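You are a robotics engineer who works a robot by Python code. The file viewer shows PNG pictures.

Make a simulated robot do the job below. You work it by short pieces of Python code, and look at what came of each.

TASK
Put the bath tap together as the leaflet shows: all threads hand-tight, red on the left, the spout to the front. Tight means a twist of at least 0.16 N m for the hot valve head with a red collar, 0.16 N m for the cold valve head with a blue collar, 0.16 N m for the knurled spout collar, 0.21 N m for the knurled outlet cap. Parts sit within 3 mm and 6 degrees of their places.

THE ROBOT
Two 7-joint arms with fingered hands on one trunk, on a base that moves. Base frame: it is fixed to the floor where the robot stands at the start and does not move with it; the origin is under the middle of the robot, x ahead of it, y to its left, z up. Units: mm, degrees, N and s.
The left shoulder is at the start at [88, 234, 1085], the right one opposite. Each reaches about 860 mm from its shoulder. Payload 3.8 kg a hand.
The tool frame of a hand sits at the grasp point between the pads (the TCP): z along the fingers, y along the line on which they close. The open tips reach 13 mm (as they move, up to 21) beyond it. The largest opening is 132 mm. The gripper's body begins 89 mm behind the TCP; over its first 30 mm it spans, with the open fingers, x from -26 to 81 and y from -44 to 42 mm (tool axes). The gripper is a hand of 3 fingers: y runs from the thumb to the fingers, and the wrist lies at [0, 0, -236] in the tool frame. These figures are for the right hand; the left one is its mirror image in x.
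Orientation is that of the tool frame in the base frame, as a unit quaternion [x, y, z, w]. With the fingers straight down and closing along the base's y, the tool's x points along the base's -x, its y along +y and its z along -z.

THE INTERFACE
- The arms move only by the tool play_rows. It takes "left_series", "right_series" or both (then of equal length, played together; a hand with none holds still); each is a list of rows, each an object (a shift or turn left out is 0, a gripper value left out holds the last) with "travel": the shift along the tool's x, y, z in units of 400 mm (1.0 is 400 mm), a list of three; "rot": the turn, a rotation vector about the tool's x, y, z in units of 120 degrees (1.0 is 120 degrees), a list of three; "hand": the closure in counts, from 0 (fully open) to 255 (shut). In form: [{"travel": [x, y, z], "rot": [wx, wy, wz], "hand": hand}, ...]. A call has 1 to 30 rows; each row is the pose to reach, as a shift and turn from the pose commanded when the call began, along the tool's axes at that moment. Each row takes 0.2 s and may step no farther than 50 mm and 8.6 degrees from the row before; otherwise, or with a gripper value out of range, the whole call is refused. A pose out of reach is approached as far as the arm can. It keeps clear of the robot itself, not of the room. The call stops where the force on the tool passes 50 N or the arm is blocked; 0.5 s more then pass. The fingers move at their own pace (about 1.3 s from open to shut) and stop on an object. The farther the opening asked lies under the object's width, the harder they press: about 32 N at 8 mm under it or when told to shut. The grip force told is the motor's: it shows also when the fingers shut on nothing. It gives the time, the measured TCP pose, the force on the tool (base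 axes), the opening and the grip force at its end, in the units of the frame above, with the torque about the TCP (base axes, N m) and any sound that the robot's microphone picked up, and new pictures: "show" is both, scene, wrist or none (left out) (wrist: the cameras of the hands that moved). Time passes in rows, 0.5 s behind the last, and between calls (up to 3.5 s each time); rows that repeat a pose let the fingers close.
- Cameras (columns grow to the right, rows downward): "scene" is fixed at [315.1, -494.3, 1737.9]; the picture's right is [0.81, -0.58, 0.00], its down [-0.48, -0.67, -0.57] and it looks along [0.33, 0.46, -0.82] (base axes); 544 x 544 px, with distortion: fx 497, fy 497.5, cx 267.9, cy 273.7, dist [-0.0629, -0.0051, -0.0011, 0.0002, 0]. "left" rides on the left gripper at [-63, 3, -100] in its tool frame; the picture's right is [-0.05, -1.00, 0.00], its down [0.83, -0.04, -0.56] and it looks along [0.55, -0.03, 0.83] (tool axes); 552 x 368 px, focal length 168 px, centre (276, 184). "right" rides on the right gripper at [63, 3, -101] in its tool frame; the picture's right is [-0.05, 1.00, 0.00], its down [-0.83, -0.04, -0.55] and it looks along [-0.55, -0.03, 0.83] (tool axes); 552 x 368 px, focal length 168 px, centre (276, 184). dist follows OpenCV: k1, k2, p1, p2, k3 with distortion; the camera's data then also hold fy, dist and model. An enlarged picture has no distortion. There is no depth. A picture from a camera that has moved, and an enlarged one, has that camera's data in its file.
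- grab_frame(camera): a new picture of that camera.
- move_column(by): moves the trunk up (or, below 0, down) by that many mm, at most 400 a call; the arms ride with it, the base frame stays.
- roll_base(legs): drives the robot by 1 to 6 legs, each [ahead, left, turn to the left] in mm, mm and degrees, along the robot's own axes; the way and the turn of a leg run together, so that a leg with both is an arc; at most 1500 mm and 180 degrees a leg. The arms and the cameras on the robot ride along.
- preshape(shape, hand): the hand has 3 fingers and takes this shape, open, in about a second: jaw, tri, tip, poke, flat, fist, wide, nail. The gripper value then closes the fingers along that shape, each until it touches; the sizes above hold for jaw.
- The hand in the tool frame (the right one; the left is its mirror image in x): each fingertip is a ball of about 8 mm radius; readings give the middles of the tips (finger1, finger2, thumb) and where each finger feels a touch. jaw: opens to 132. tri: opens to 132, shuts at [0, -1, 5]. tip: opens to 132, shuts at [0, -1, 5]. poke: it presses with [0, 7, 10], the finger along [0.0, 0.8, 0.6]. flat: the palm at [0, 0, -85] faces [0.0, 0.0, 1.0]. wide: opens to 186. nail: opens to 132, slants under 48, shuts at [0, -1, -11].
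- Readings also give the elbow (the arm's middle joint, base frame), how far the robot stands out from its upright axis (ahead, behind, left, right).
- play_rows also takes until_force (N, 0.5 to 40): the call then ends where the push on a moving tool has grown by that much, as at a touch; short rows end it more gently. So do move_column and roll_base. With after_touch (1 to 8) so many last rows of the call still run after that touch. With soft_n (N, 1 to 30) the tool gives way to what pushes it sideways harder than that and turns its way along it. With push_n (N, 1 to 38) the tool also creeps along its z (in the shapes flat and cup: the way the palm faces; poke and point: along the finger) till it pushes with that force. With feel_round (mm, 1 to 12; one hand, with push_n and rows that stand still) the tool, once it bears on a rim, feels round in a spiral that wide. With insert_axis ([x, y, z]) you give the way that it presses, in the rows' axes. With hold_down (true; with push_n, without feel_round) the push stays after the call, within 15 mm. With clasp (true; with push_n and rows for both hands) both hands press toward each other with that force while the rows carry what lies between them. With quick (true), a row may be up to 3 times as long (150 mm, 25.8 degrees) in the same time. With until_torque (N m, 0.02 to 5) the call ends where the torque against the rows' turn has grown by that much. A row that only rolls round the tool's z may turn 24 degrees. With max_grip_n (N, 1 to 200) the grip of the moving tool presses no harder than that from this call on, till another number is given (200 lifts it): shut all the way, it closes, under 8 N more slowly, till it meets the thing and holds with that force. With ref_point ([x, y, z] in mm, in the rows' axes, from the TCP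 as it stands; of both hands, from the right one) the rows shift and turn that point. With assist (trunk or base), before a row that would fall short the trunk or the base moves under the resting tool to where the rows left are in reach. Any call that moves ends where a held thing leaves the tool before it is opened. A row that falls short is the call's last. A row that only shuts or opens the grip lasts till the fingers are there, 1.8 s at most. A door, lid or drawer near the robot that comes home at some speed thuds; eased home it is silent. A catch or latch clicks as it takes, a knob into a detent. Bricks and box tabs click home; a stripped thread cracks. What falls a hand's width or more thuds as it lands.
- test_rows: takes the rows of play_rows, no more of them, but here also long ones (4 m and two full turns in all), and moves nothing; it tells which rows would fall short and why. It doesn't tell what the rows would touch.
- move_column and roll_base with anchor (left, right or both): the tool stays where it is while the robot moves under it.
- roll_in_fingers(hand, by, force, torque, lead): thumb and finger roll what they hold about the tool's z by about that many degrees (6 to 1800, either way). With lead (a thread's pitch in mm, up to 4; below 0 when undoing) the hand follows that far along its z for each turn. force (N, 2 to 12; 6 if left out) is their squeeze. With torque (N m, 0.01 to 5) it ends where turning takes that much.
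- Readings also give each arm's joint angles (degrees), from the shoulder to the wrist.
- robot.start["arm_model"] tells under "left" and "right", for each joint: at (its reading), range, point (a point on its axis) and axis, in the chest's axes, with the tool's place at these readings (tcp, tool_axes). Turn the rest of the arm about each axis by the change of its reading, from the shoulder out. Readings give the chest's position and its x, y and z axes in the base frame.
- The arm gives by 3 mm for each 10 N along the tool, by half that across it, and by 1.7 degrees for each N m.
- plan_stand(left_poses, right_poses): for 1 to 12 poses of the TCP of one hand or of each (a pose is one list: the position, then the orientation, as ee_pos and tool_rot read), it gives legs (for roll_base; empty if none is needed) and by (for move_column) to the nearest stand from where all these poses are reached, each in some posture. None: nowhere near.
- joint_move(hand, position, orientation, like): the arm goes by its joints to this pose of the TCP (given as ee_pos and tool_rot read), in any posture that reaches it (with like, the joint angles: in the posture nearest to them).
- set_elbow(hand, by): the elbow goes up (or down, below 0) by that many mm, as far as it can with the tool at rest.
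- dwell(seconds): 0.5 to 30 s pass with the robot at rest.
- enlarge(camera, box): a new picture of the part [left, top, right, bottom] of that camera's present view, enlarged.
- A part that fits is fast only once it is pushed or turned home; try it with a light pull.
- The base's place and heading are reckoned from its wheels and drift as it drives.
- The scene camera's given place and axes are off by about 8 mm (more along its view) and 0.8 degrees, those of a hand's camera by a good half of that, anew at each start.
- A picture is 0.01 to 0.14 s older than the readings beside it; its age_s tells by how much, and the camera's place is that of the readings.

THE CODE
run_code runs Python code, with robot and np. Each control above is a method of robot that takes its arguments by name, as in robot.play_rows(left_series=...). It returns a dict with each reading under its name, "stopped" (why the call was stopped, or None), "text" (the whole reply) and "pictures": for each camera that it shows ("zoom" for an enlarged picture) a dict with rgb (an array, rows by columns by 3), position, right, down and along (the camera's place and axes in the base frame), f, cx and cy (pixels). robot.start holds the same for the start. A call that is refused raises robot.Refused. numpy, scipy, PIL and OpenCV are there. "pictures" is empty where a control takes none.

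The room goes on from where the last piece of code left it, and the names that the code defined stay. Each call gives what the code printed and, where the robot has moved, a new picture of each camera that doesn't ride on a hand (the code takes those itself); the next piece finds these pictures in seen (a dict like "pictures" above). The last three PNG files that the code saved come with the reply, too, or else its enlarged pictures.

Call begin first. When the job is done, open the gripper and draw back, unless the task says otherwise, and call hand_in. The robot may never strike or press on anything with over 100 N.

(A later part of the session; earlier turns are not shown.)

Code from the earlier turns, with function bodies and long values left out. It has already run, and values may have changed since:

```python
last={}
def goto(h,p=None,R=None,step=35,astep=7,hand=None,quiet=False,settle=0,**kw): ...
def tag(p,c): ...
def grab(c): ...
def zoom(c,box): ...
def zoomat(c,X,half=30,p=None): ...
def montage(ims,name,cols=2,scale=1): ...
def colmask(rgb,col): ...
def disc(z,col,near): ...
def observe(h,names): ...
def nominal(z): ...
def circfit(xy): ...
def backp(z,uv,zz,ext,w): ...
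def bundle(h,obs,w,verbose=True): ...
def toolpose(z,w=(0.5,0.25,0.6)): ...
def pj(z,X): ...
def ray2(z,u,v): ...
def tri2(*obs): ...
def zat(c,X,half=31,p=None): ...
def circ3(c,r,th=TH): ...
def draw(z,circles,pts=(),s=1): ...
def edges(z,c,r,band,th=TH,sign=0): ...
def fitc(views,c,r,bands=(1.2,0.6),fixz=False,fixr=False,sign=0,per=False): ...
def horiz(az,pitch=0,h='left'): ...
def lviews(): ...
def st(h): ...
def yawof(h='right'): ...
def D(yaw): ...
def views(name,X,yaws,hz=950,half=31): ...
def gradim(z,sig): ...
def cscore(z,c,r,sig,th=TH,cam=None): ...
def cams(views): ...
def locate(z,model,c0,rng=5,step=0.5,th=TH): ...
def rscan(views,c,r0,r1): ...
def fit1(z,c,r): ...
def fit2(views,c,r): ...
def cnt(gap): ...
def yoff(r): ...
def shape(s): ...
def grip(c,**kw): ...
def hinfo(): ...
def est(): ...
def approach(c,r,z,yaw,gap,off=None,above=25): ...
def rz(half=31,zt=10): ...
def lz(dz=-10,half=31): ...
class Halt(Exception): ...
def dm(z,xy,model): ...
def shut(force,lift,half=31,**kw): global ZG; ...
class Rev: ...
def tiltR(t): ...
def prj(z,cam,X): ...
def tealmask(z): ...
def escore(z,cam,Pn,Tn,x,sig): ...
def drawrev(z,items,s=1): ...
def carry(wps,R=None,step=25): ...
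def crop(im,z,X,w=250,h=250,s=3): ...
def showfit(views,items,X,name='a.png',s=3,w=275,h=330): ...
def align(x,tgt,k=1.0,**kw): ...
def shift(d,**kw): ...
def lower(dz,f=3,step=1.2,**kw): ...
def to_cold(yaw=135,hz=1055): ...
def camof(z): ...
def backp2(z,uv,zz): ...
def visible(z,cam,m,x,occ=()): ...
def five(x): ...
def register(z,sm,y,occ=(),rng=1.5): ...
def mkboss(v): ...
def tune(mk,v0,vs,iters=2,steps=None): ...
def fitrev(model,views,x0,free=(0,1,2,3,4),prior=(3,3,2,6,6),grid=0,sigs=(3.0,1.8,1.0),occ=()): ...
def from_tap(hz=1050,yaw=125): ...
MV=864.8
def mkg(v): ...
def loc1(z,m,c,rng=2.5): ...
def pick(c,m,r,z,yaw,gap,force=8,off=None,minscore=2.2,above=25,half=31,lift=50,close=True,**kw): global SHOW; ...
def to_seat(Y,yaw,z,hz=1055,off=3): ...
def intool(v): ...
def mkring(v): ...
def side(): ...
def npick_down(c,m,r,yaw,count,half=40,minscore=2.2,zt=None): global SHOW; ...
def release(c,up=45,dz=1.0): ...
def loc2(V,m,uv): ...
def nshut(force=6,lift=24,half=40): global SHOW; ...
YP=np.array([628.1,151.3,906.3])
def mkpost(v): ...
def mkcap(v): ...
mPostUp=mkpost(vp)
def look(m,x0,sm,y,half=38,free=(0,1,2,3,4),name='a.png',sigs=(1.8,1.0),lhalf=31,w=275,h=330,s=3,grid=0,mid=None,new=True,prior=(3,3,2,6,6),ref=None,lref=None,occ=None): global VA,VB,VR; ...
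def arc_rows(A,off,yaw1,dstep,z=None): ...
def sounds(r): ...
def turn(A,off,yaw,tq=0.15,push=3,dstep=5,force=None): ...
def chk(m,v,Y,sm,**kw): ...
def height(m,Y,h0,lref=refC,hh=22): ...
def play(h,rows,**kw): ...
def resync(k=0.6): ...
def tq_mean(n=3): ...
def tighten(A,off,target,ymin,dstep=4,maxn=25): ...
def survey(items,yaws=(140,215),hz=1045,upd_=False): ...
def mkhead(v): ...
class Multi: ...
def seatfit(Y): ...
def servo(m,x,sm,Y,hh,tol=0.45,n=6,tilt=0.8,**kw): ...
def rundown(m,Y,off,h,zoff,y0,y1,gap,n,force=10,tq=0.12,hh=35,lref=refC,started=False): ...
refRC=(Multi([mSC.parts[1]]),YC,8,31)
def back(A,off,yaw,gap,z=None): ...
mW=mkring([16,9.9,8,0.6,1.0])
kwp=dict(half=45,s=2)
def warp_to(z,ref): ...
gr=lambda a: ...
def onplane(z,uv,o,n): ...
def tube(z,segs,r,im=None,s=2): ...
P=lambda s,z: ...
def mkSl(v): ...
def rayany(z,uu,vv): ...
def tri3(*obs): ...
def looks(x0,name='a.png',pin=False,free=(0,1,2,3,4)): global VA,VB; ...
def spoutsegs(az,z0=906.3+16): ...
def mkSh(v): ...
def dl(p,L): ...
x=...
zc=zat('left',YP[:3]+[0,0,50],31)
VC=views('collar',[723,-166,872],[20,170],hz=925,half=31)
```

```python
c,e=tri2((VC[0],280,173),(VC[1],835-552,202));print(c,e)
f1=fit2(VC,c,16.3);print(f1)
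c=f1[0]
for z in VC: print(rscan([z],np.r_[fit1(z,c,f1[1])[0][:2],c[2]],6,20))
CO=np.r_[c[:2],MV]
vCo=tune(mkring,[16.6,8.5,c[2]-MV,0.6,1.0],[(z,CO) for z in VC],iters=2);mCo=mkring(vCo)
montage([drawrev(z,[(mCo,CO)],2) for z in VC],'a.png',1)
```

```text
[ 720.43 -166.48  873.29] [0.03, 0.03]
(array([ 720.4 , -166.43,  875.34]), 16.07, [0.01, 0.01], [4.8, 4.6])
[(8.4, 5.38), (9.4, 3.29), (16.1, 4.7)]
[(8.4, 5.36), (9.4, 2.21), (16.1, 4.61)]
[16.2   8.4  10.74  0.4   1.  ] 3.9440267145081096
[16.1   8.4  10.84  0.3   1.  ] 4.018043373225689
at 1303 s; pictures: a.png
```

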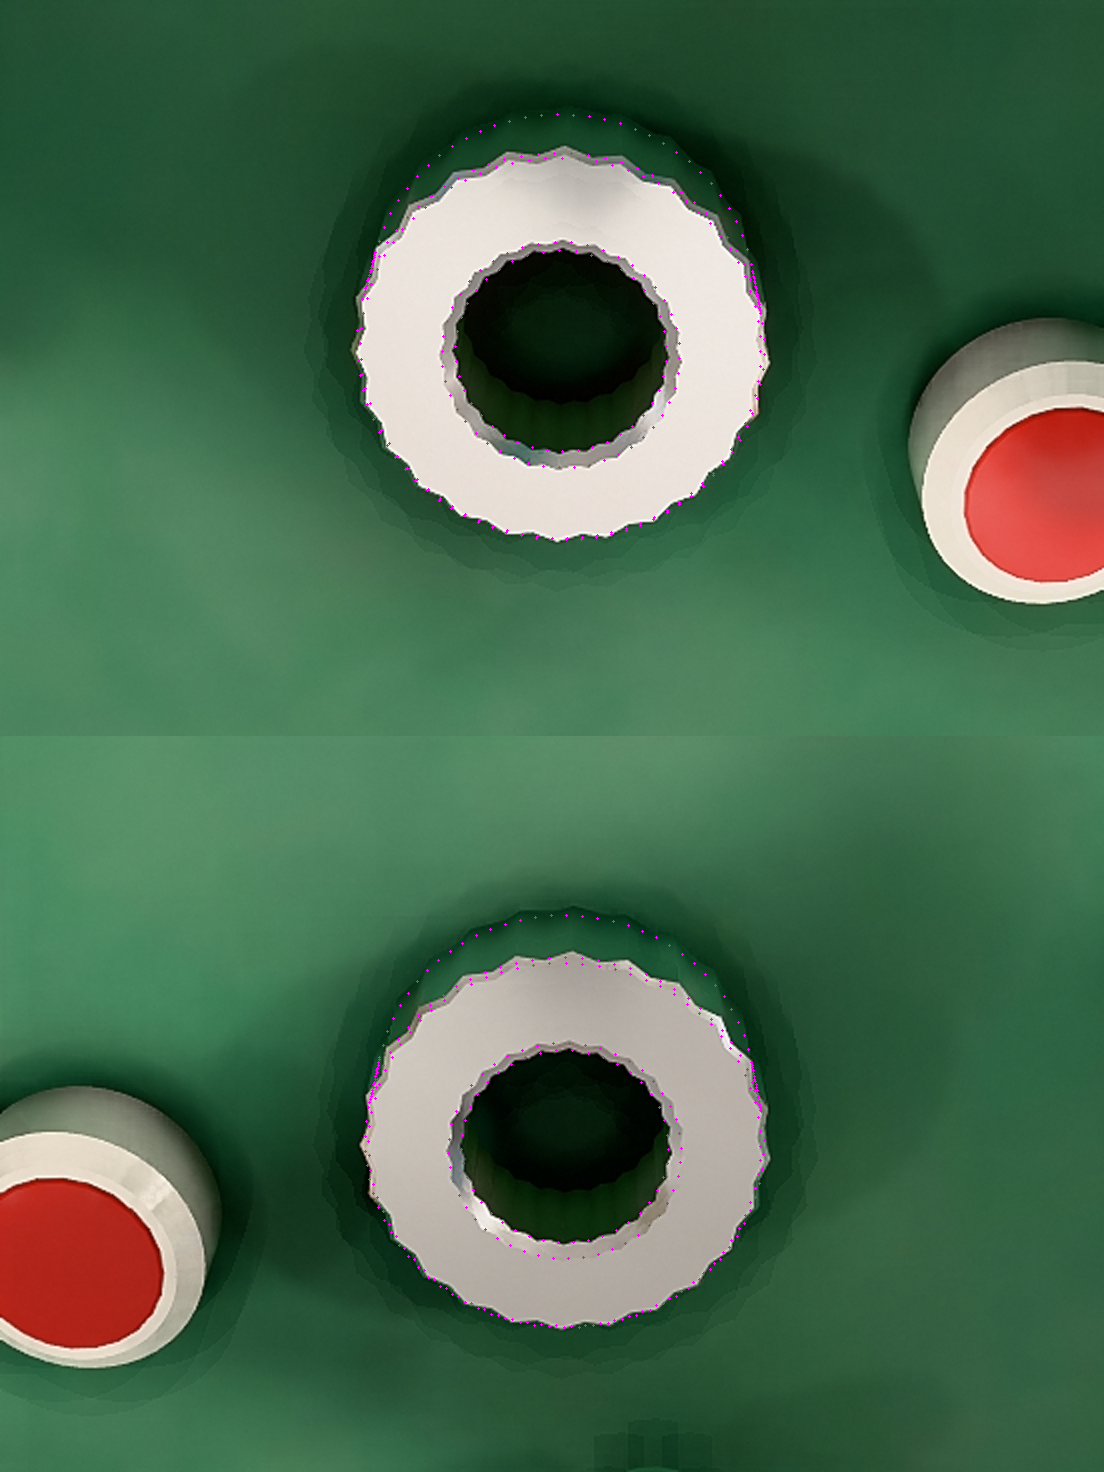

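```python
for z in VC: z['dcam']=np.zeros(3)
CO=loc2(VC,mCo,(280,173));print(CO)
shift([0,0,15])
VH=views('handleA',[662,-164,878],[170,30],hz=940,half=45)
montage(VH,'a.png',1,scale=2)
```

```text
[(array([ 720.45, -166.42]), 4.3), (array([ 720.36, -166.39]), 3.8)]
[ 720.41 -166.41  864.8 ]
at 1309 s; pictures: scene, a.png
```

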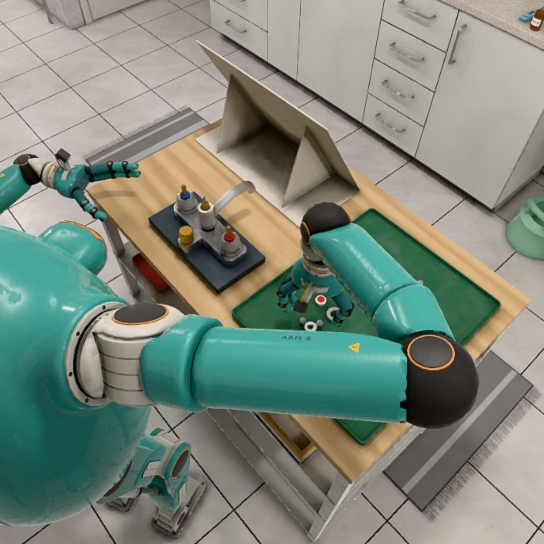

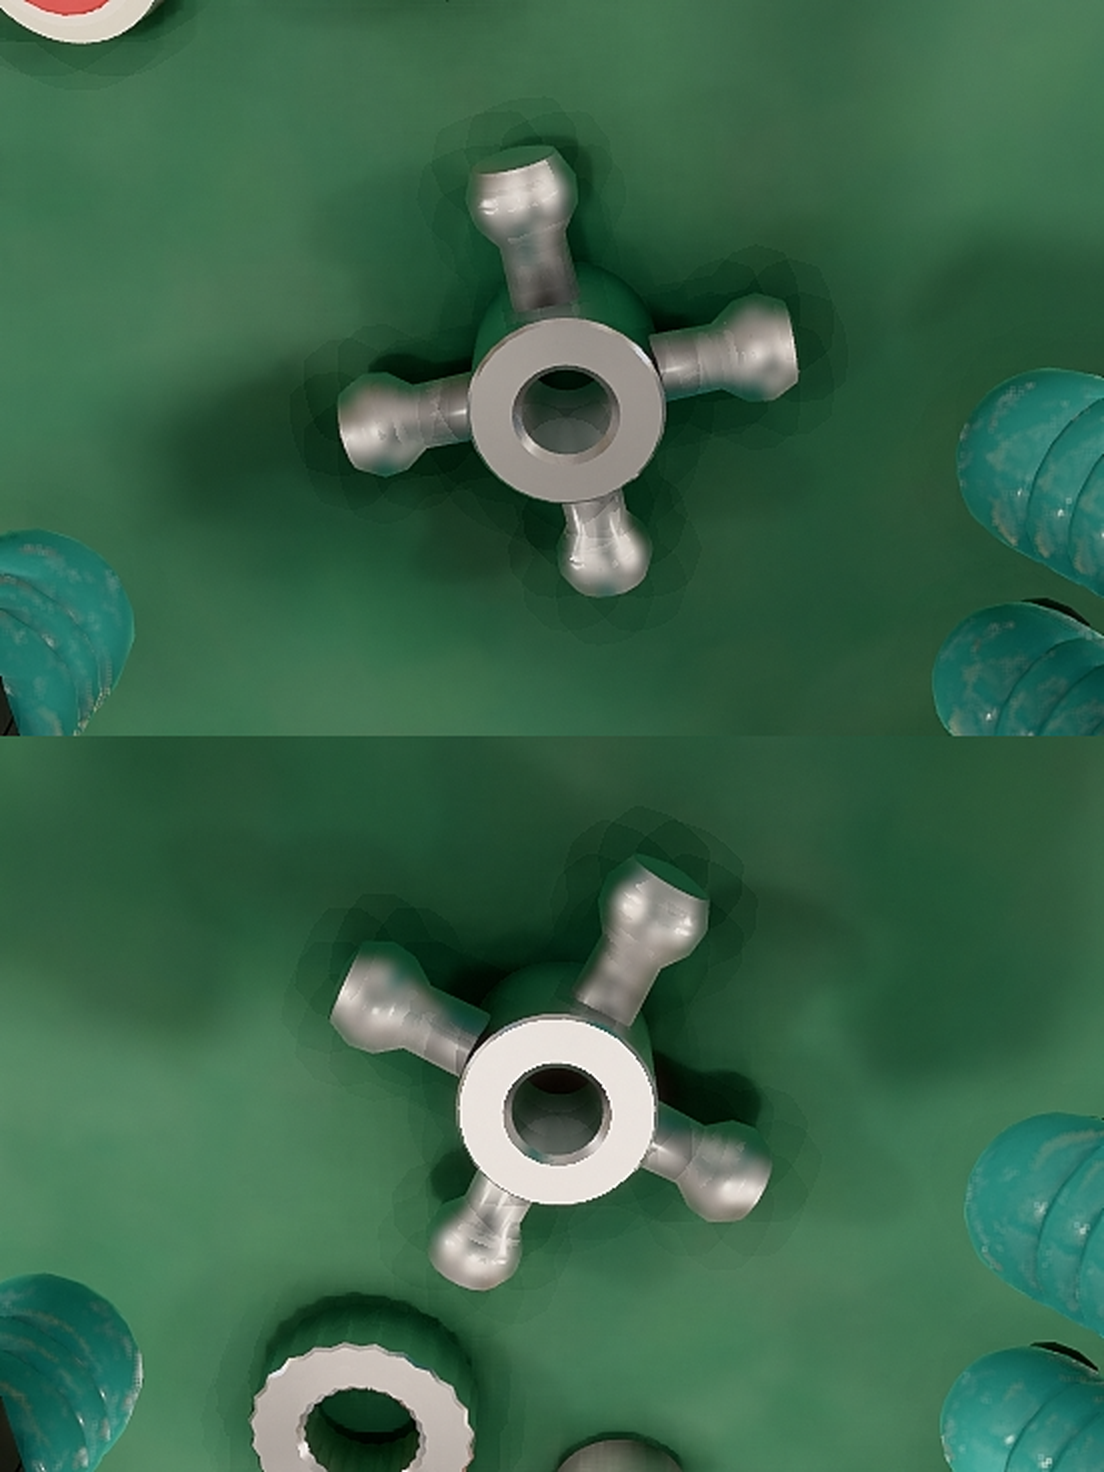

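```python
c,e=tri2((VH[0],283,205),(VH[1],279,(1110-736)/2));print(c,e)
f1=fit2(VH,c,11.5);print(f1);c=f1[0]
for z in VH: print(rscan([z],np.r_[fit1(z,c,f1[1])[0][:2],c[2]],4,14))
HA=np.r_[c[:2],MV]
b0=np.array([(523,198),(760,348),(605,556),(380,425)])/2
b1=(np.array([(476,1247),(378,997),(655,912),(727,1172)])-[0,736])/2
for i in range(4):
    best=min(((tri2((VH[0],*b0[i]),(VH[1],*b1[j])),j) for j in range(4)),key=lambda t:t[0][1][0]+abs(t[0][0][2]-880)*0.1)
    X=best[0][0];d=X[:2]-c[:2];print(best,np.linalg.norm(d),np.degrees(np.arctan2(d[1],d[0])))
vHa=tune(mkring,[11.6,5.3,c[2]-MV,0.6,1.0],[(z,HA) for z in VH],iters=2);mHa=mkring(vHa)
montage([drawrev(z,[(mHa,HA)],1) for z in VH],'a.png',2)
```

```text
[ 659.78 -164.76  885.57] [0.28, 0.28]
(array([ 659.95, -164.87,  886.6 ]), 11.72, [0.13, 0.13], [5.6, 5.7])
[(5.4, 4.29), (6.3, 3.16), (11.8, 5.57)]
[(5.4, 3.97), (6.4, 5.63), (11.6, 5.69)]
((array([ 683.69, -165.06,  879.56]), [0.47, 0.47]), 0) 23.748294297222348 -0.4548569866166159
((array([ 659.43, -188.96,  878.56]), [0.46, 0.46]), 1) 24.091689311962554 -91.23142949343189
((array([ 635.73, -164.54,  879.68]), [0.3, 0.3]), 2) 24.22189810394227 179.20556014296324
((array([ 660.01, -140.63,  878.39]), [0.29, 0.29]), 3) 24.241169203384658 89.84515895687676
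[11.8  5.4 21.4  0.2  1. ] 4.162692450043311
[11.8  5.4 21.4  0.1  1. ] 4.443522016463927
at 1309 s; pictures: a.png
```

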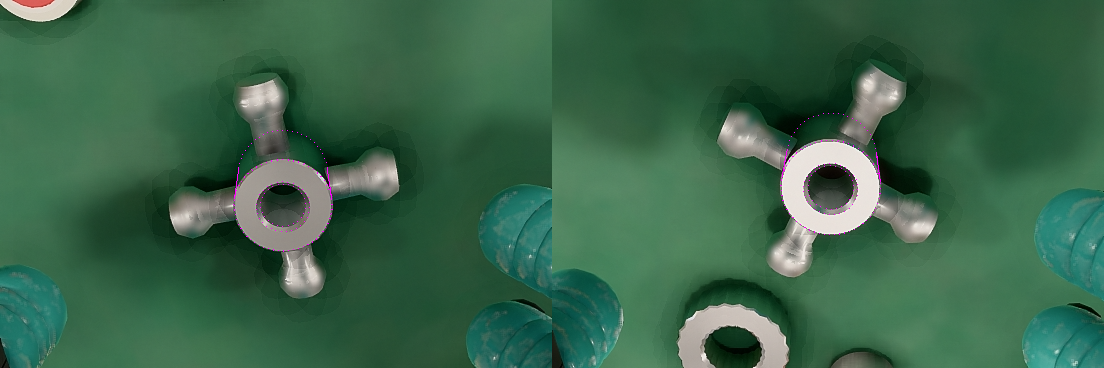

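```python
mCo=mkring([16.3,8.4,11,0.5,1.0])
goto('right',[720,-166,945],D(125),quiet=True);goto('right',[720,-166,940],D(222),quiet=True);st('right')
npick_down(CO,mCo,16.3,222,185,half=36)
```

```text
right p [ 719.6 -166.2  939.7] ypr [-138.06   -0.04    0.11] F [-0.4, -0.6, 0.3] T [0.03, 0.01, -0.02] gap 73.8 gf 0.2 q [ 60  96 -62 118 -85  76 -65] 
 hover [ 0.46 -0.12] 3.4 in tool [-0.18  2.4  20.19]
 hover [ 0.55 -0.22] 3.4 in tool [-0.01  2.26 20.26]
 hover [ 0.18 -0.17] 3.4 in tool [-0.04  1.25 20.01]
right p [ 720.6 -165.3  862. ] ypr [-138.06   -0.04    0.11] F [-1.0, -0.1, 2.1] T [0.02, 0.01, 0.0] gap 36.9 gf 0.1 q [ 56  91 -68 115 -94  68 -63] 
 went down 22.8
  tips [[12.0, 26.2, -11.6], [-12.1, 26.5, -10.8], [0.6, -27.1, -12.3]] touch ['right_touch: [[11.6, 21.2, -2.4], [-10.1, 20.4, -3.0], [-0.2, -27.1, -2.5]]'] gap 36.9 gf 0.1
 down [ 0.05 -0.53] 3.2 in tool [-0.9   0.92 -3.05]
at 1327 s; pictures: scene, a.png
```

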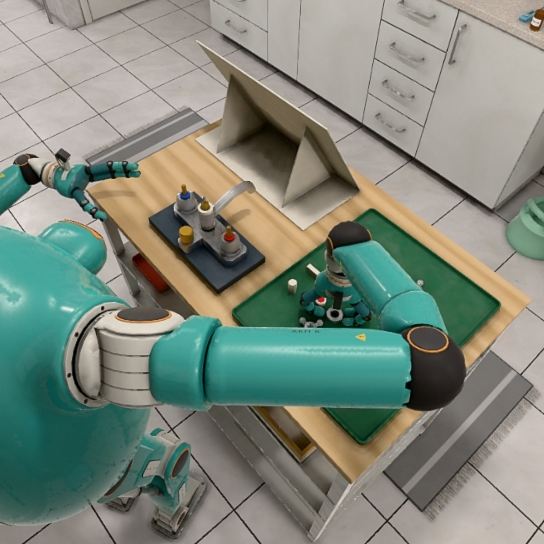

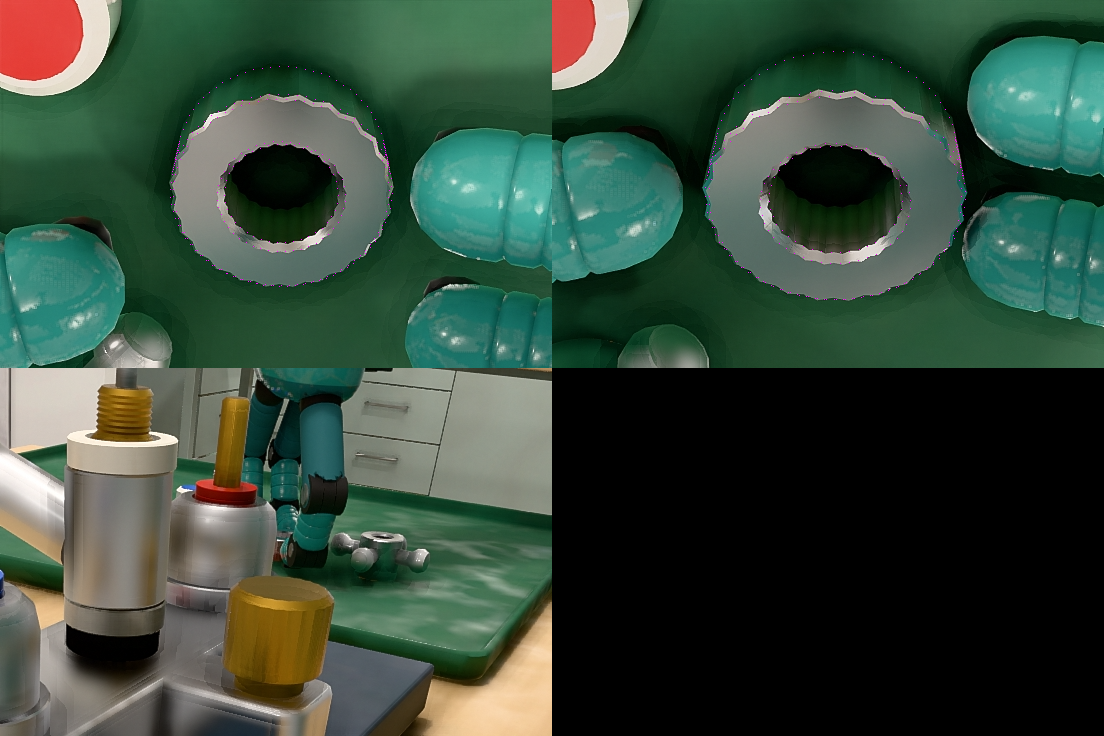

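```python
nshut(7,30,36)
assert 20<last['right_finger_gap']<34
shift([0,0,50],step=20,settle=0)
to_seat(YP,150,1008,off=1)
x=look(mCo,intool([-0.3,0.5,-2]),mPostUp,YP,name='b.png',**kwp)
```

```text
right p [ 720.7 -165.4  862.4] ypr [-138.06   -0.04    0.11] F [-0.3, -0.2, 3.0] T [-0.02, -0.05, -0.02] gap 36.1 gf 0.0 q [ 56  91 -68 115 -94  68 -63] 
right p [ 720.6 -165.2  862.3] ypr [-138.06   -0.04    0.11] F [0.3, 0.4, 3.1] T [-0.02, 0.02, 0.01] gap 27.6 gf 2.2 q [ 56  91 -68 115 -94  68 -63] 
  tips [[11.6, 20.2, -11.0], [-12.8, 20.6, -10.6], [-0.1, -23.7, -12.2]] touch ['right_touch: [[8.2, 14.7, -7.3], [-9.3, 15.5, -6.2], [0.2, -17.5, -8.4]]'] gap 27.6 gf 2.2
  tips [[11.7, 18.5, -11.6], [-12.5, 20.4, -10.6], [-0.1, -23.7, -12.2]] touch ['right_touch: [[7.9, 13.5, -8.7], [-6.7, 15.0, -8.2], [-1.1, -16.2, -12.5]]'] gap 24.2 gf 6.5
right p [ 627.5  151.  1007.8] ypr [149.98  -0.14  -0.08] F [-0.2, 0.2, -0.1] T [0.0, 0.01, 0.01] gap 23.6 gf 7.1 q [ 92  46 -68 100 -86  94  44] 
  tips [[12.2, 18.1, -10.9], [-12.5, 20.4, -10.6], [-0.1, -23.7, -12.2]] touch ['right_touch: [[8.2, 13.0, -8.6], [-7.0, 14.6, -6.1], [-0.4, -16.7, -11.6]]'] gap 23.6 gf 7.1
part [ 626.65  152.93 1009.4     0.14    0.67] [2.2, 2.6] in tool [-2.06 -0.87 -1.48] | reg [([-0.16, 0.26], 1.8), ([0.19, -1.23], 3.0)] | d [ -1.45   1.63 103.1 ]
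at 1340 s; pictures: scene, a.png, b.png
```

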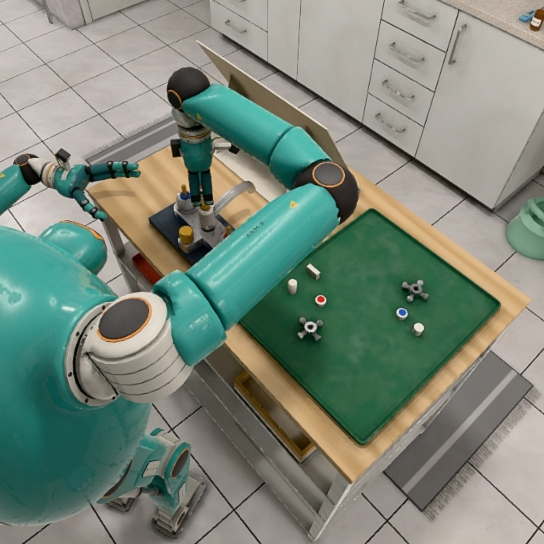

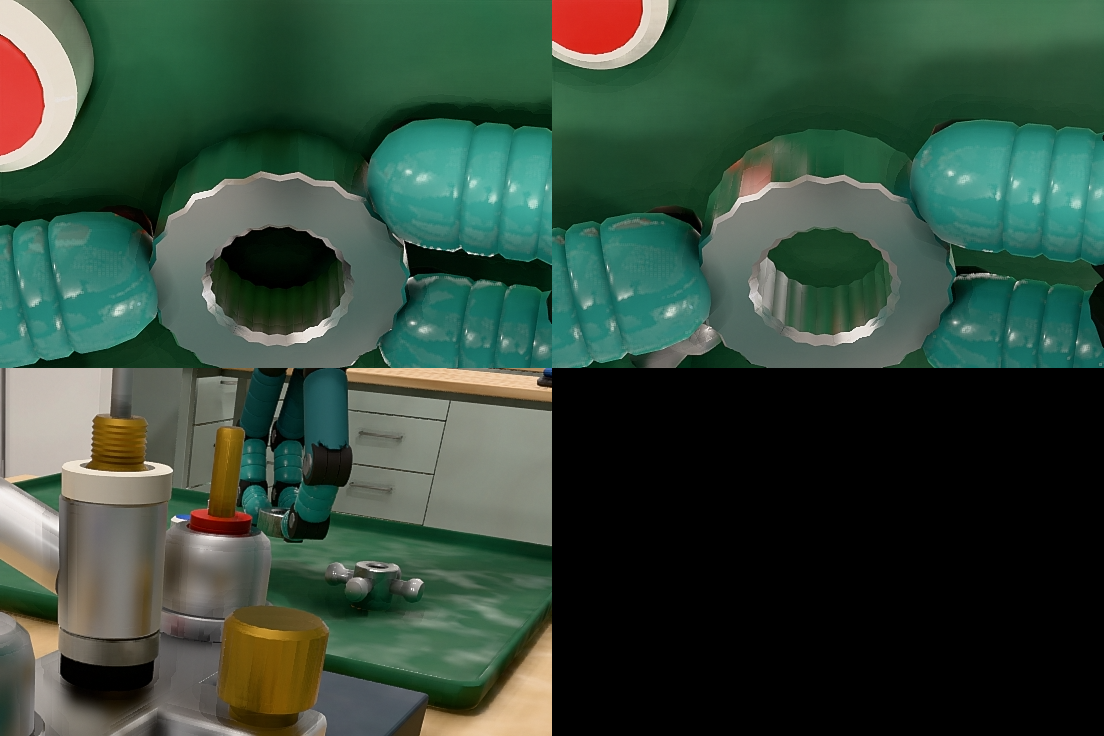

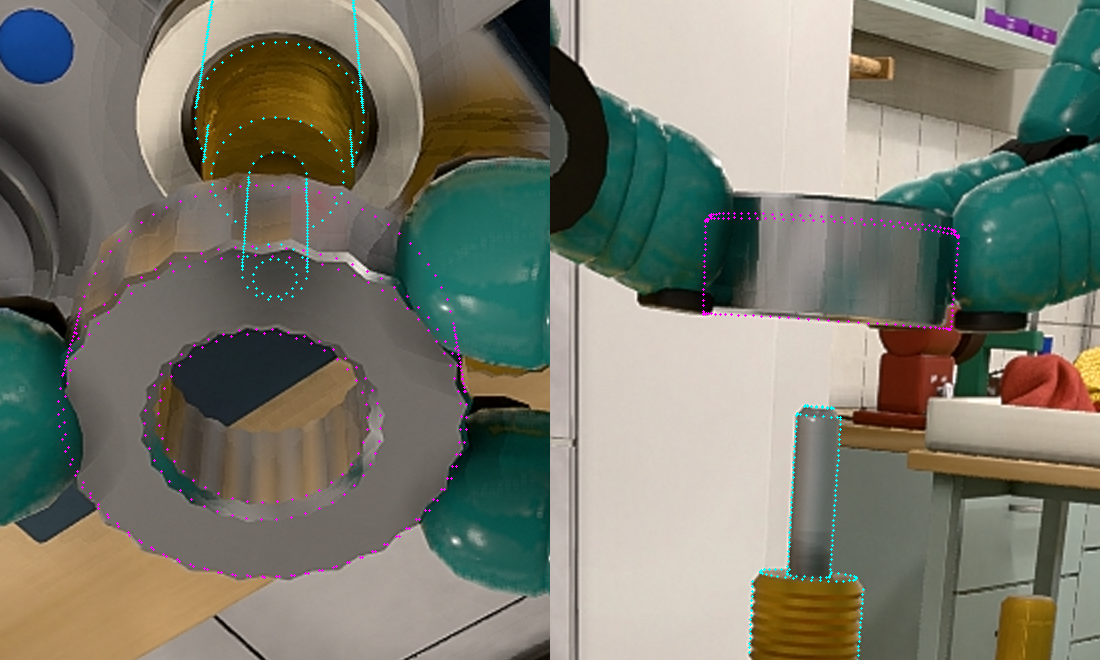

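```python
res=[]
for H in (11,11.5,12,12.5,13,13.5):
    m=mkring([16.3,8.4,H,0.5,1.0])
    best=None
    for dz in (0,1,2):
        xx,s=fitrev(m,[VA,VB],x+[0,0,dz,0,0],grid=1.5,sigs=(2.5,1.5,1.0))
        if best is None or sum(s)>sum(best[1]): best=(xx,s)
    print(H,best);res.append((sum(best[1]),H,best[0]))
_,H,x=max(res,key=lambda t:t[0]);mCo=mkring([16.3,8.4,H,0.5,1.0])
montage([crop(drawrev(z,[(mCo,x),(mPostUp,YP)],3),z,x[:3],400,330,3) for z in (VA,VB)],'a.png',2)
```

```text
11 (array([ 626.59,  152.99, 1009.33,    0.4 ,    0.63]), [2.2, 2.6])
11.5 (array([ 627.27,  152.72, 1009.5 ,    0.04,    0.24]), [2.3, 2.7])
12 (array([ 627.61,  152.48, 1009.5 ,   -0.11,    0.21]), [2.5, 2.8])
12.5 (array([ 627.8 ,  152.45, 1009.46,    0.21,    0.23]), [2.6, 3.4])
13 (array([ 628.14,  152.28, 1009.48,    0.23,    0.3 ]), [2.4, 4.4])
13.5 (array([ 628.42,  151.73, 1009.48,   -0.18,    0.25]), [2.3, 4.0])
at 1340 s; pictures: a.png
```

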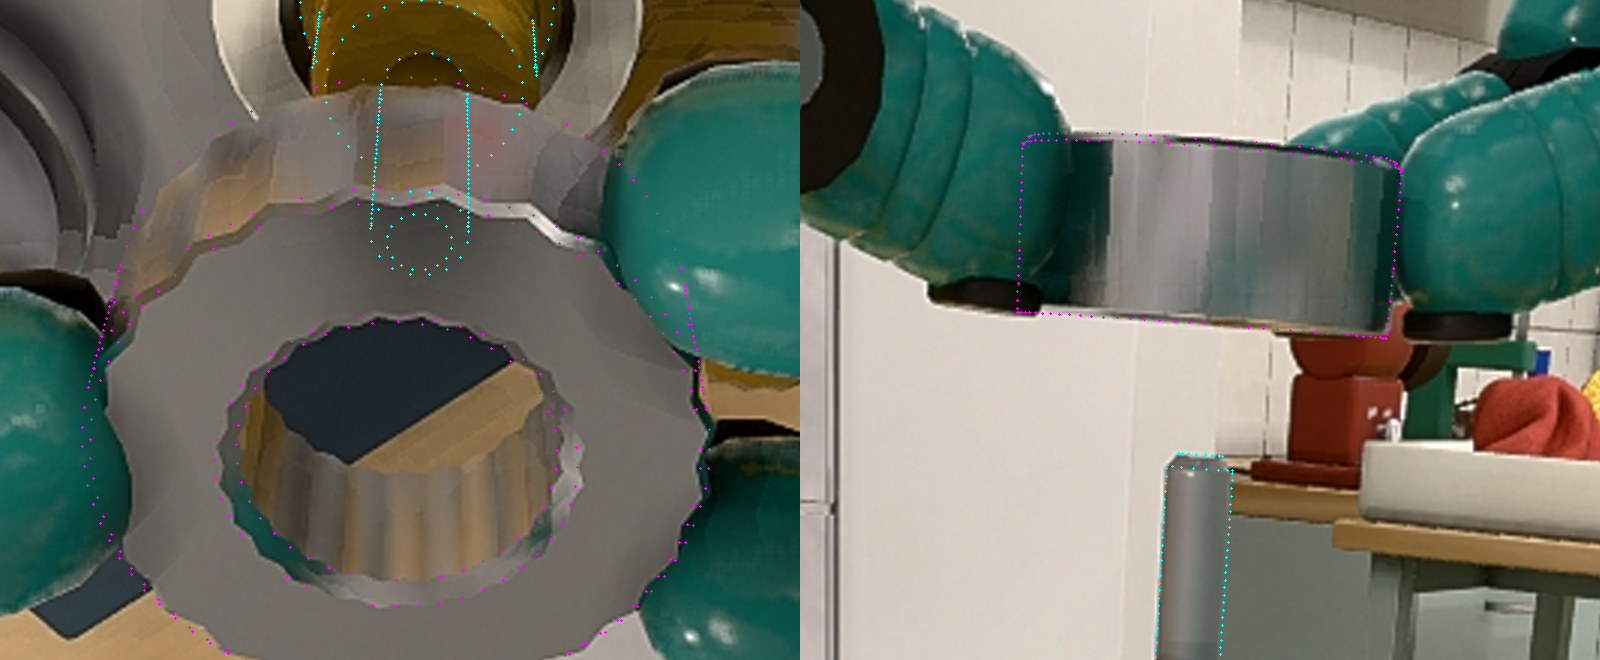

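```python
mCo=mkring([16.1,8.3,13,0.5,1.0])
x=servo(mCo,x,mPostUp,YP,77.5,tol=0.45,n=4,tilt=0,**kwp);st('right')
```

```text
part [627.88 151.99 984.33   1.55   1.54] [2.6, 3.1] in tool [-0.83 -0.94 -1.56] | reg [([-0.65, -0.17], 2.0), ([0.15, -1.19], 2.7)] | d [-0.22  0.69 78.03]
part [628.4  151.72 983.96   0.74   2.93] [2.5, 3.2] in tool [-1.2  -1.11 -1.31] | reg [([-0.46, 0.3], 2.0), ([0.16, -1.2], 2.8)] | d [ 0.3   0.42 77.66]
part [628.15 152.26 984.06   0.01   0.69] [2.5, 3.4] in tool [-0.62 -1.35 -1.97] | reg [([-0.41, 0.18], 2.0), ([0.15, -1.2], 2.7)] | d [ 0.05  0.96 77.76]
part [627.99 151.47 983.53   1.62   1.51] [2.4, 3.3] in tool [-1.23 -1.67 -1.33] | reg [([-0.34, 0.18], 2.1), ([0.07, -1.23], 2.7)] | d [-0.11  0.17 77.23]
right p [628.2 149.7 982.4] ypr [149.98  -0.17  -0.19] F [-0.3, 0.2, -0.4] T [0.01, 0.02, -0.01] gap 24.2 gf 7.4 q [ 89  45 -69 101 -88  92  44]
at 1344 s; pictures: scene, a.png
```

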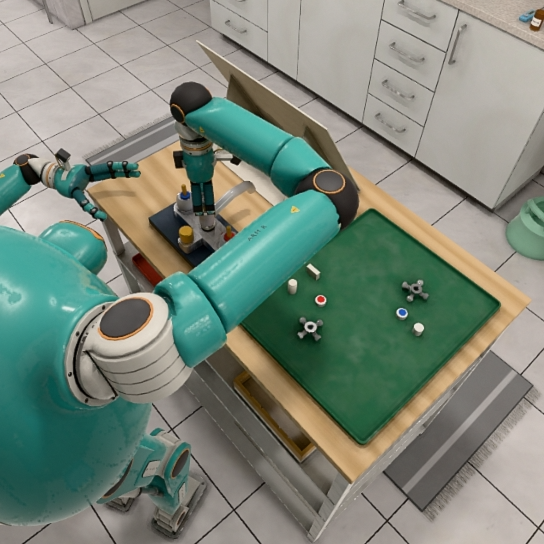

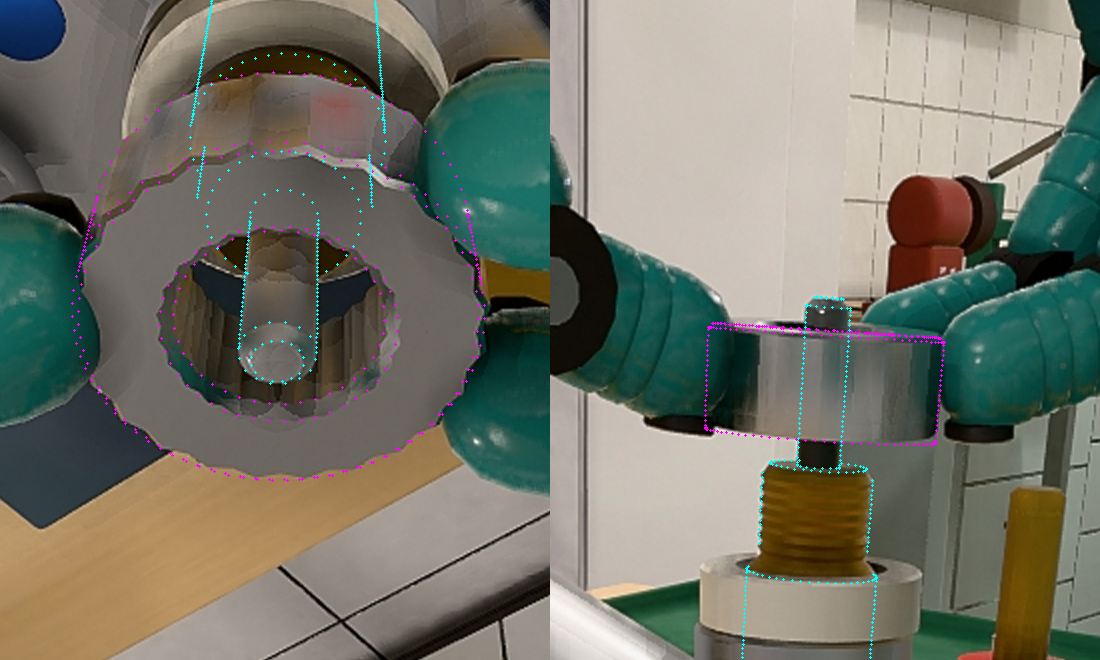

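```python
align(np.r_[x[:3],0.6,0.9],np.r_[x[:2],x[2]],1.0)
r=lower(14,3,step=0.8);sounds(r)
xx=intool([-1,-1.2,-1.6])
x=look(mCo,xx,mPostUp,YP,**kwp)
```

```text
right p [628.9 150.5 970.9] ypr [150.09   0.83   0.01] F [0.2, 1.9, -1.5] T [0.01, 0.0, -0.02] gap 23.7 gf 6.9 q [ 89  44 -70 101 -90  92  45] stopped in row 18 (right hand): the force on the tool changed by as much as was asked; the commanded pose now 
 went down 11.0
  tips [[12.2, 18.1, -10.9], [-12.4, 20.2, -11.3], [-0.3, -23.9, -11.8]] touch ['right_touch: [[8.1, 12.1, -8.1], [-7.0, 14.5, -8.1], [-0.6, -15.5, -11.7]]'] gap 23.7 gf 6.9
part [627.83 151.56 971.87   1.33   0.42] [2.9, 3.4] in tool [-1.32 -1.18 -0.88] | reg [([-0.91, -0.07], 2.2), ([0.12, -1.2], 2.7)] | d [-0.27  0.26 65.57]
at 1349 s; pictures: scene, a.png
```

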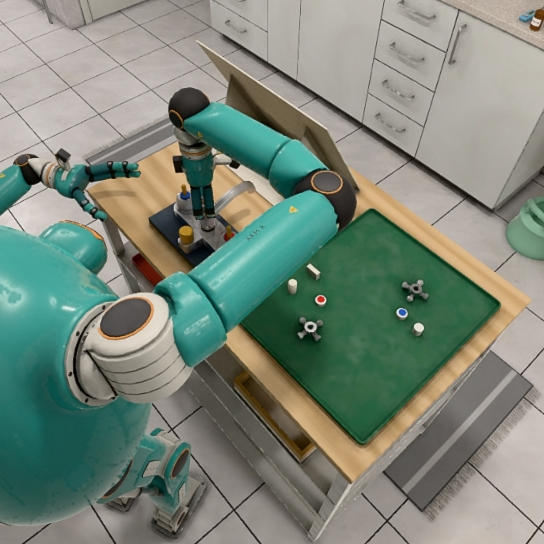

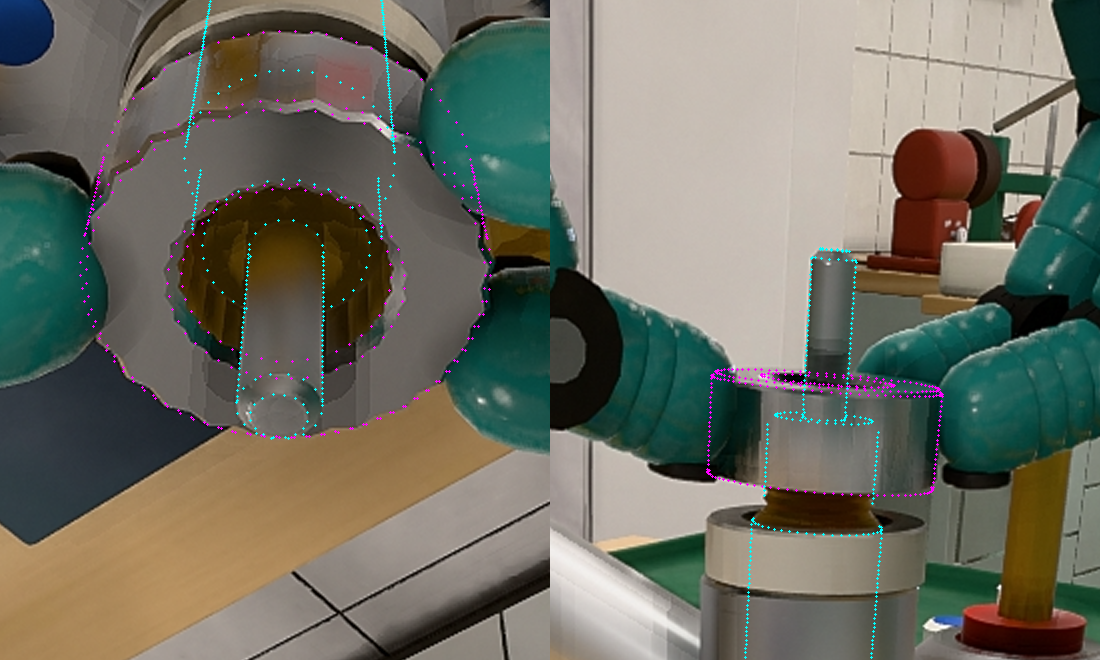

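```python
r=turn(YP,[-1.2,-1.2],38,tq=0.12,push=2,dstep=5);hinfo()
hC,im=height(mCo,YP,65,refRC,68)
montage([im,rz(45,0)],'a.png',2)
```

```text
 turned 112.1 dz -0.4 | right p [628.1 150.7 970.5] ypr [37.92 -0.33 -0.11] F [0.4, 0.4, 1.5] T [0.05, 0.04, 0.02] gap 23.6 gf 6.6 q [ 88  44 -69 101 -90  91 157] 
  tips [[12.2, 18.1, -10.9], [-12.4, 20.2, -11.3], [-0.3, -23.9, -11.8]] touch ['right_touch: [[5.9, 13.7, -6.8], [-7.7, 14.1, -7.4], [-0.8, -15.3, -12.1]]'] gap 23.6 gf 6.6
  height 65.28 xy [-0.15 -0.11] 1.7 [-0.12 -0.85]
at 1354 s; pictures: scene, a.png
```

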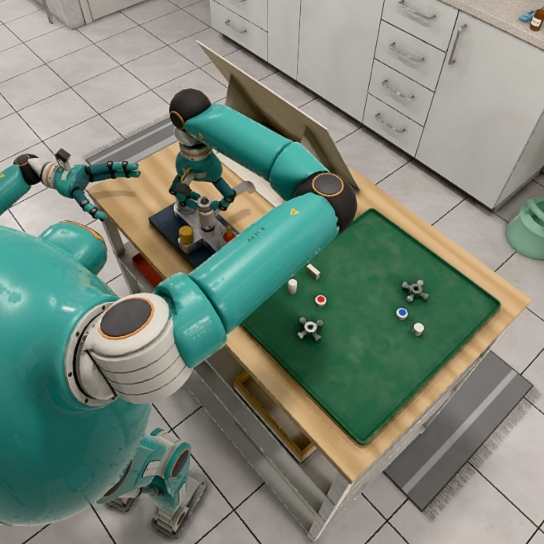

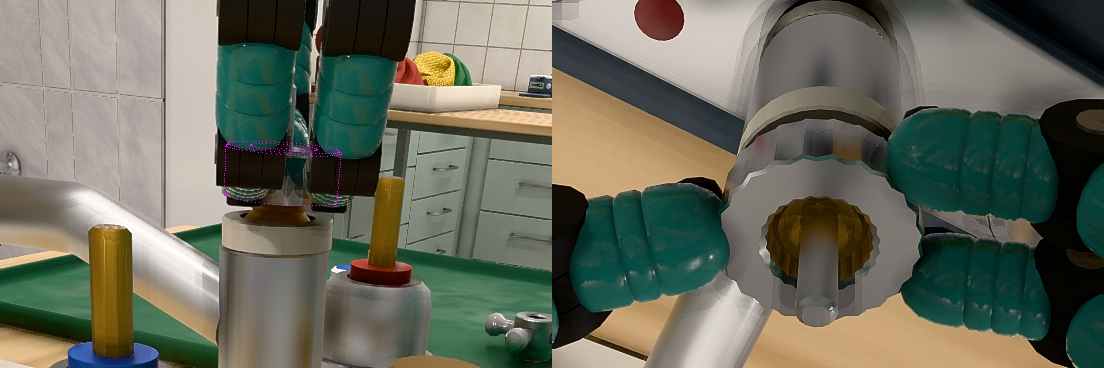

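```python
shift([0,0,0.5],settle=0);grip(183);play('right',[{'hand':183}]);hinfo()
shift([0,0,45],until_force=4)
goto('right',[628,151,1025],D(150),quiet=True);shape('tip');grip(cnt(42))
hC,im=height(mCo,YP,65,refRC,68)
offC=[0,yoff(16.1)-0.3];print(offC)
t=np.r_[YP[:2],YP[2]+hC+12]-D(150).apply([0,offC[1],0])
goto('right',t,D(150),step=8,settle=2,until_force=4);hinfo()
x=look(mCo,np.r_[YP[:2],YP[2]+hC],mPostUp,YP,**kwp)
```

```text
tips [[11.5, 25.6, -10.1], [-11.6, 27.4, -10.8], [0.2, -28.4, -11.3]] touch [] gap 36.8 gf 0.1
  height 64.86 xy [0.44 0.22] 2.8 [-0.06 -0.97]
[0, np.float64(1.2999999999999996)]
right p [628.8 152.9 982.5] ypr [149.84   0.25   0.05] F [0.0, 0.0, -0.3] T [-0.05, -0.01, 0.0] gap 45.1 gf 0.1 q [ 88  44 -66 100 -90  95  44] 
  tips [[11.7, 30.0, 4.4], [-11.7, 29.5, 4.5], [-0.4, -31.5, 4.2]] touch [] gap 45.1 gf 0.1
part [627.84 151.6  971.27   1.17   0.87] [3.0, 3.3] in tool [-0.9   0.7  11.35] | reg [([-0.4, 0.98], 2.4), ([0.25, -1.17], 2.6)] | d [-0.26  0.3  64.97]
at 1368 s; pictures: scene, a.png
```

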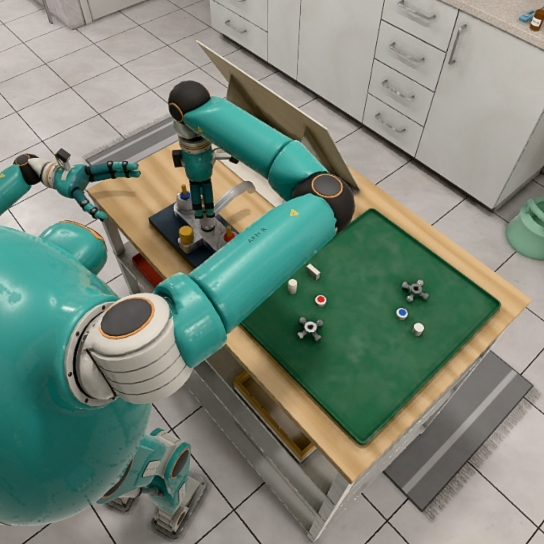

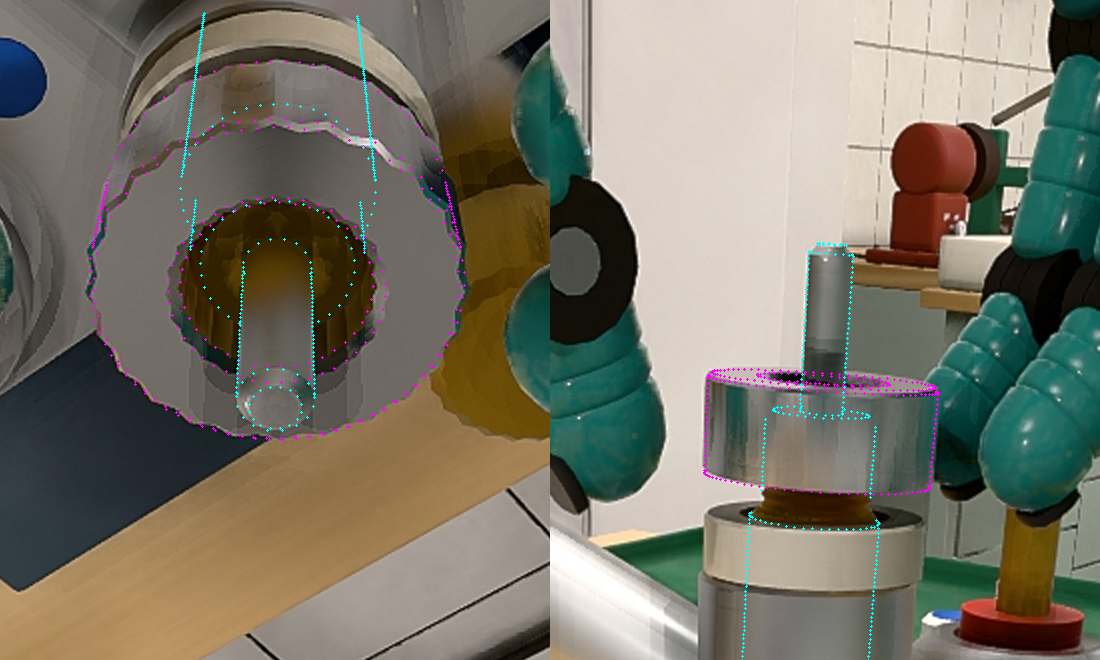

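```python
offC=[0,1.3]
hC=rundown(mCo,YP,offC,64.9,12,160,40,42,4,force=10,tq=0.12,hh=68,lref=refRC)
```

```text
height 64.79 xy [-0.04 -0.21] 3.0 [-0.04 -0.95]
 turned 120.0 dz -1.7 | right p [628.  149.6 982.6] ypr [39.99 -0.19  0.18] F [-2.4, -1.4, 2.1] T [-0.01, 0.02, 0.01] gap 26.6 gf 9.8 q [ 87  44 -65 101 -90  95 154] 
  height 64.33 xy [0.41 0.15] 3.2 [-0.06 -0.98]
 turned 119.9 dz 0.1 | right p [629.2 149.7 982.2] ypr [39.99  0.15 -0.07] F [-0.8, -0.9, 2.6] T [0.02, -0.01, 0.0] gap 25.9 gf 10.4 q [ 86  44 -65 101 -90  96 154] 
  height 63.82 xy [0.36 0.24] 3.2 [-0.07 -0.98]
 turned 120.0 dz 0.4 | right p [629.2 149.9 981.1] ypr [39.77 -0.22 -0.08] F [0.4, 0.3, 2.3] T [0.02, 0.02, 0.03] gap 25.1 gf 9.9 q [ 86  44 -64 101 -91  96 154] 
  height 63.34 xy [0.48 0.26] 3.2 [-0.05 -0.98]
 turned 120.0 dz -0.9 | right p [629.3 151.7 980. ] ypr [39.88  0.    0.  ] F [5.1, -0.5, 3.9] T [0.0, -0.02, -0.02] gap 23.6 gf 9.2 q [ 86  43 -64 100 -91  96 154] 
  tips [[12.7, 19.7, 5.0], [-12.0, 19.0, 5.0], [-0.2, -20.7, 4.0]] touch ['right_touch: [[9.1, 14.9, 5.2], [-6.8, 14.7, 4.5], [-1.2, -14.1, 3.6]]'] gap 23.6 gf 9.2
at 1411 s; pictures: scene, a.png
```

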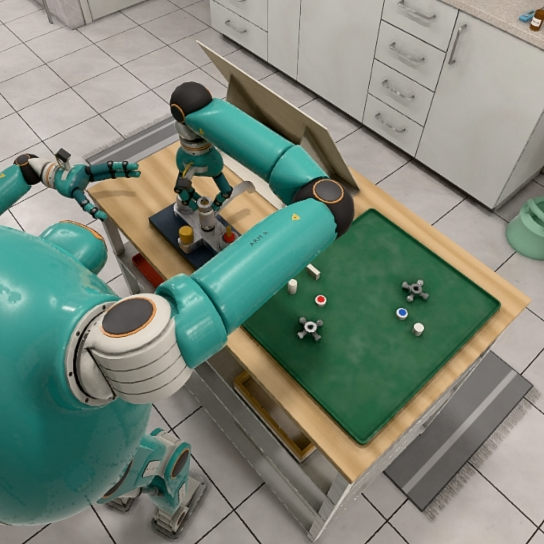

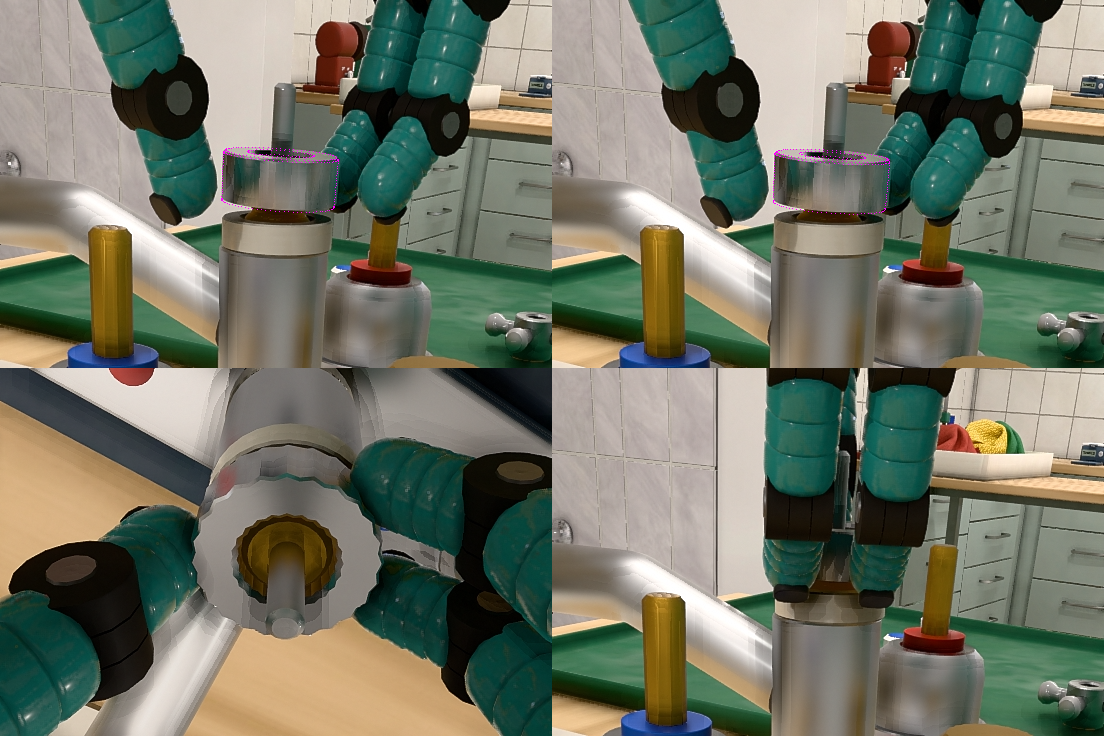

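```python
hC=rundown(mCo,YP,offC,62.85,12,160,40,42,5,force=10,tq=0.11,hh=68,lref=refRC)
```

```text
height 62.95 xy [0.45 0.21] 3.3 [-0.2  -1.16]
 turned 120.0 dz -1.3 | right p [629.5 147.8 980.2] ypr [39.99  0.04 -0.11] F [0.6, 0.1, 2.0] T [-0.01, 0.03, 0.04] gap 25.8 gf 9.9 q [ 85  43 -63 101 -92  97 154] 
  height 62.46 xy [0.24 0.13] 3.2 [-0.15 -1.18]
 turned 120.0 dz -2.1 | right p [628.9 150.7 979. ] ypr [40.13 -0.26  0.39] F [-1.4, 0.5, 1.6] T [0.05, -0.01, 0.04] gap 24.6 gf 10.3 q [ 84  43 -63 101 -92  97 154] 
  height 61.97 xy [0.21 0.07] 3.1 [-0.18 -1.2 ]
 turned 120.0 dz -0.9 | right p [628.3 151.4 979.1] ypr [39.88 -0.04  0.11] F [0.6, -0.2, 2.8] T [-0.01, -0.01, 0.02] gap 24.9 gf 9.5 q [ 84  43 -62 101 -92  97 154] 
  height 61.44 xy [ 0.05 -0.1 ] 3.1 [-0.15 -1.22]
 turned 120.0 dz -1.4 | right p [629.8 151.4 979.7] ypr [39.99 -0.04  0.11] F [2.3, -0.8, 2.4] T [-0.03, 0.02, 0.09] gap 26.5 gf 10.2 q [ 84  43 -62 100 -92  97 154] 
  height 60.95 xy [0.19 0.38] 2.9 [-0.15 -1.2 ]
 turned 13.4 dz -0.1 | right p [628.2 152.9 980.9] ypr [146.65   0.04  -0.25] F [0.0, 1.3, 1.5] T [-0.02, 0.0, 0.1] gap 25.2 gf 9.7 q [ 85  43 -64 101 -92  96  48] stopped in row 4 (right hand): the torque grew by the amount asked; the commanded pose is now the measured one
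  tips [[12.0, 20.6, 5.6], [-12.1, 21.2, 4.6], [-0.2, -21.0, 4.0]] touch ['right_touch: [[8.0, 15.8, 5.1], [-8.6, 15.2, 4.7], [0.8, -13.7, 4.0]]'] gap 25.2 gf 9.7
at 1470 s; pictures: scene, a.png
```

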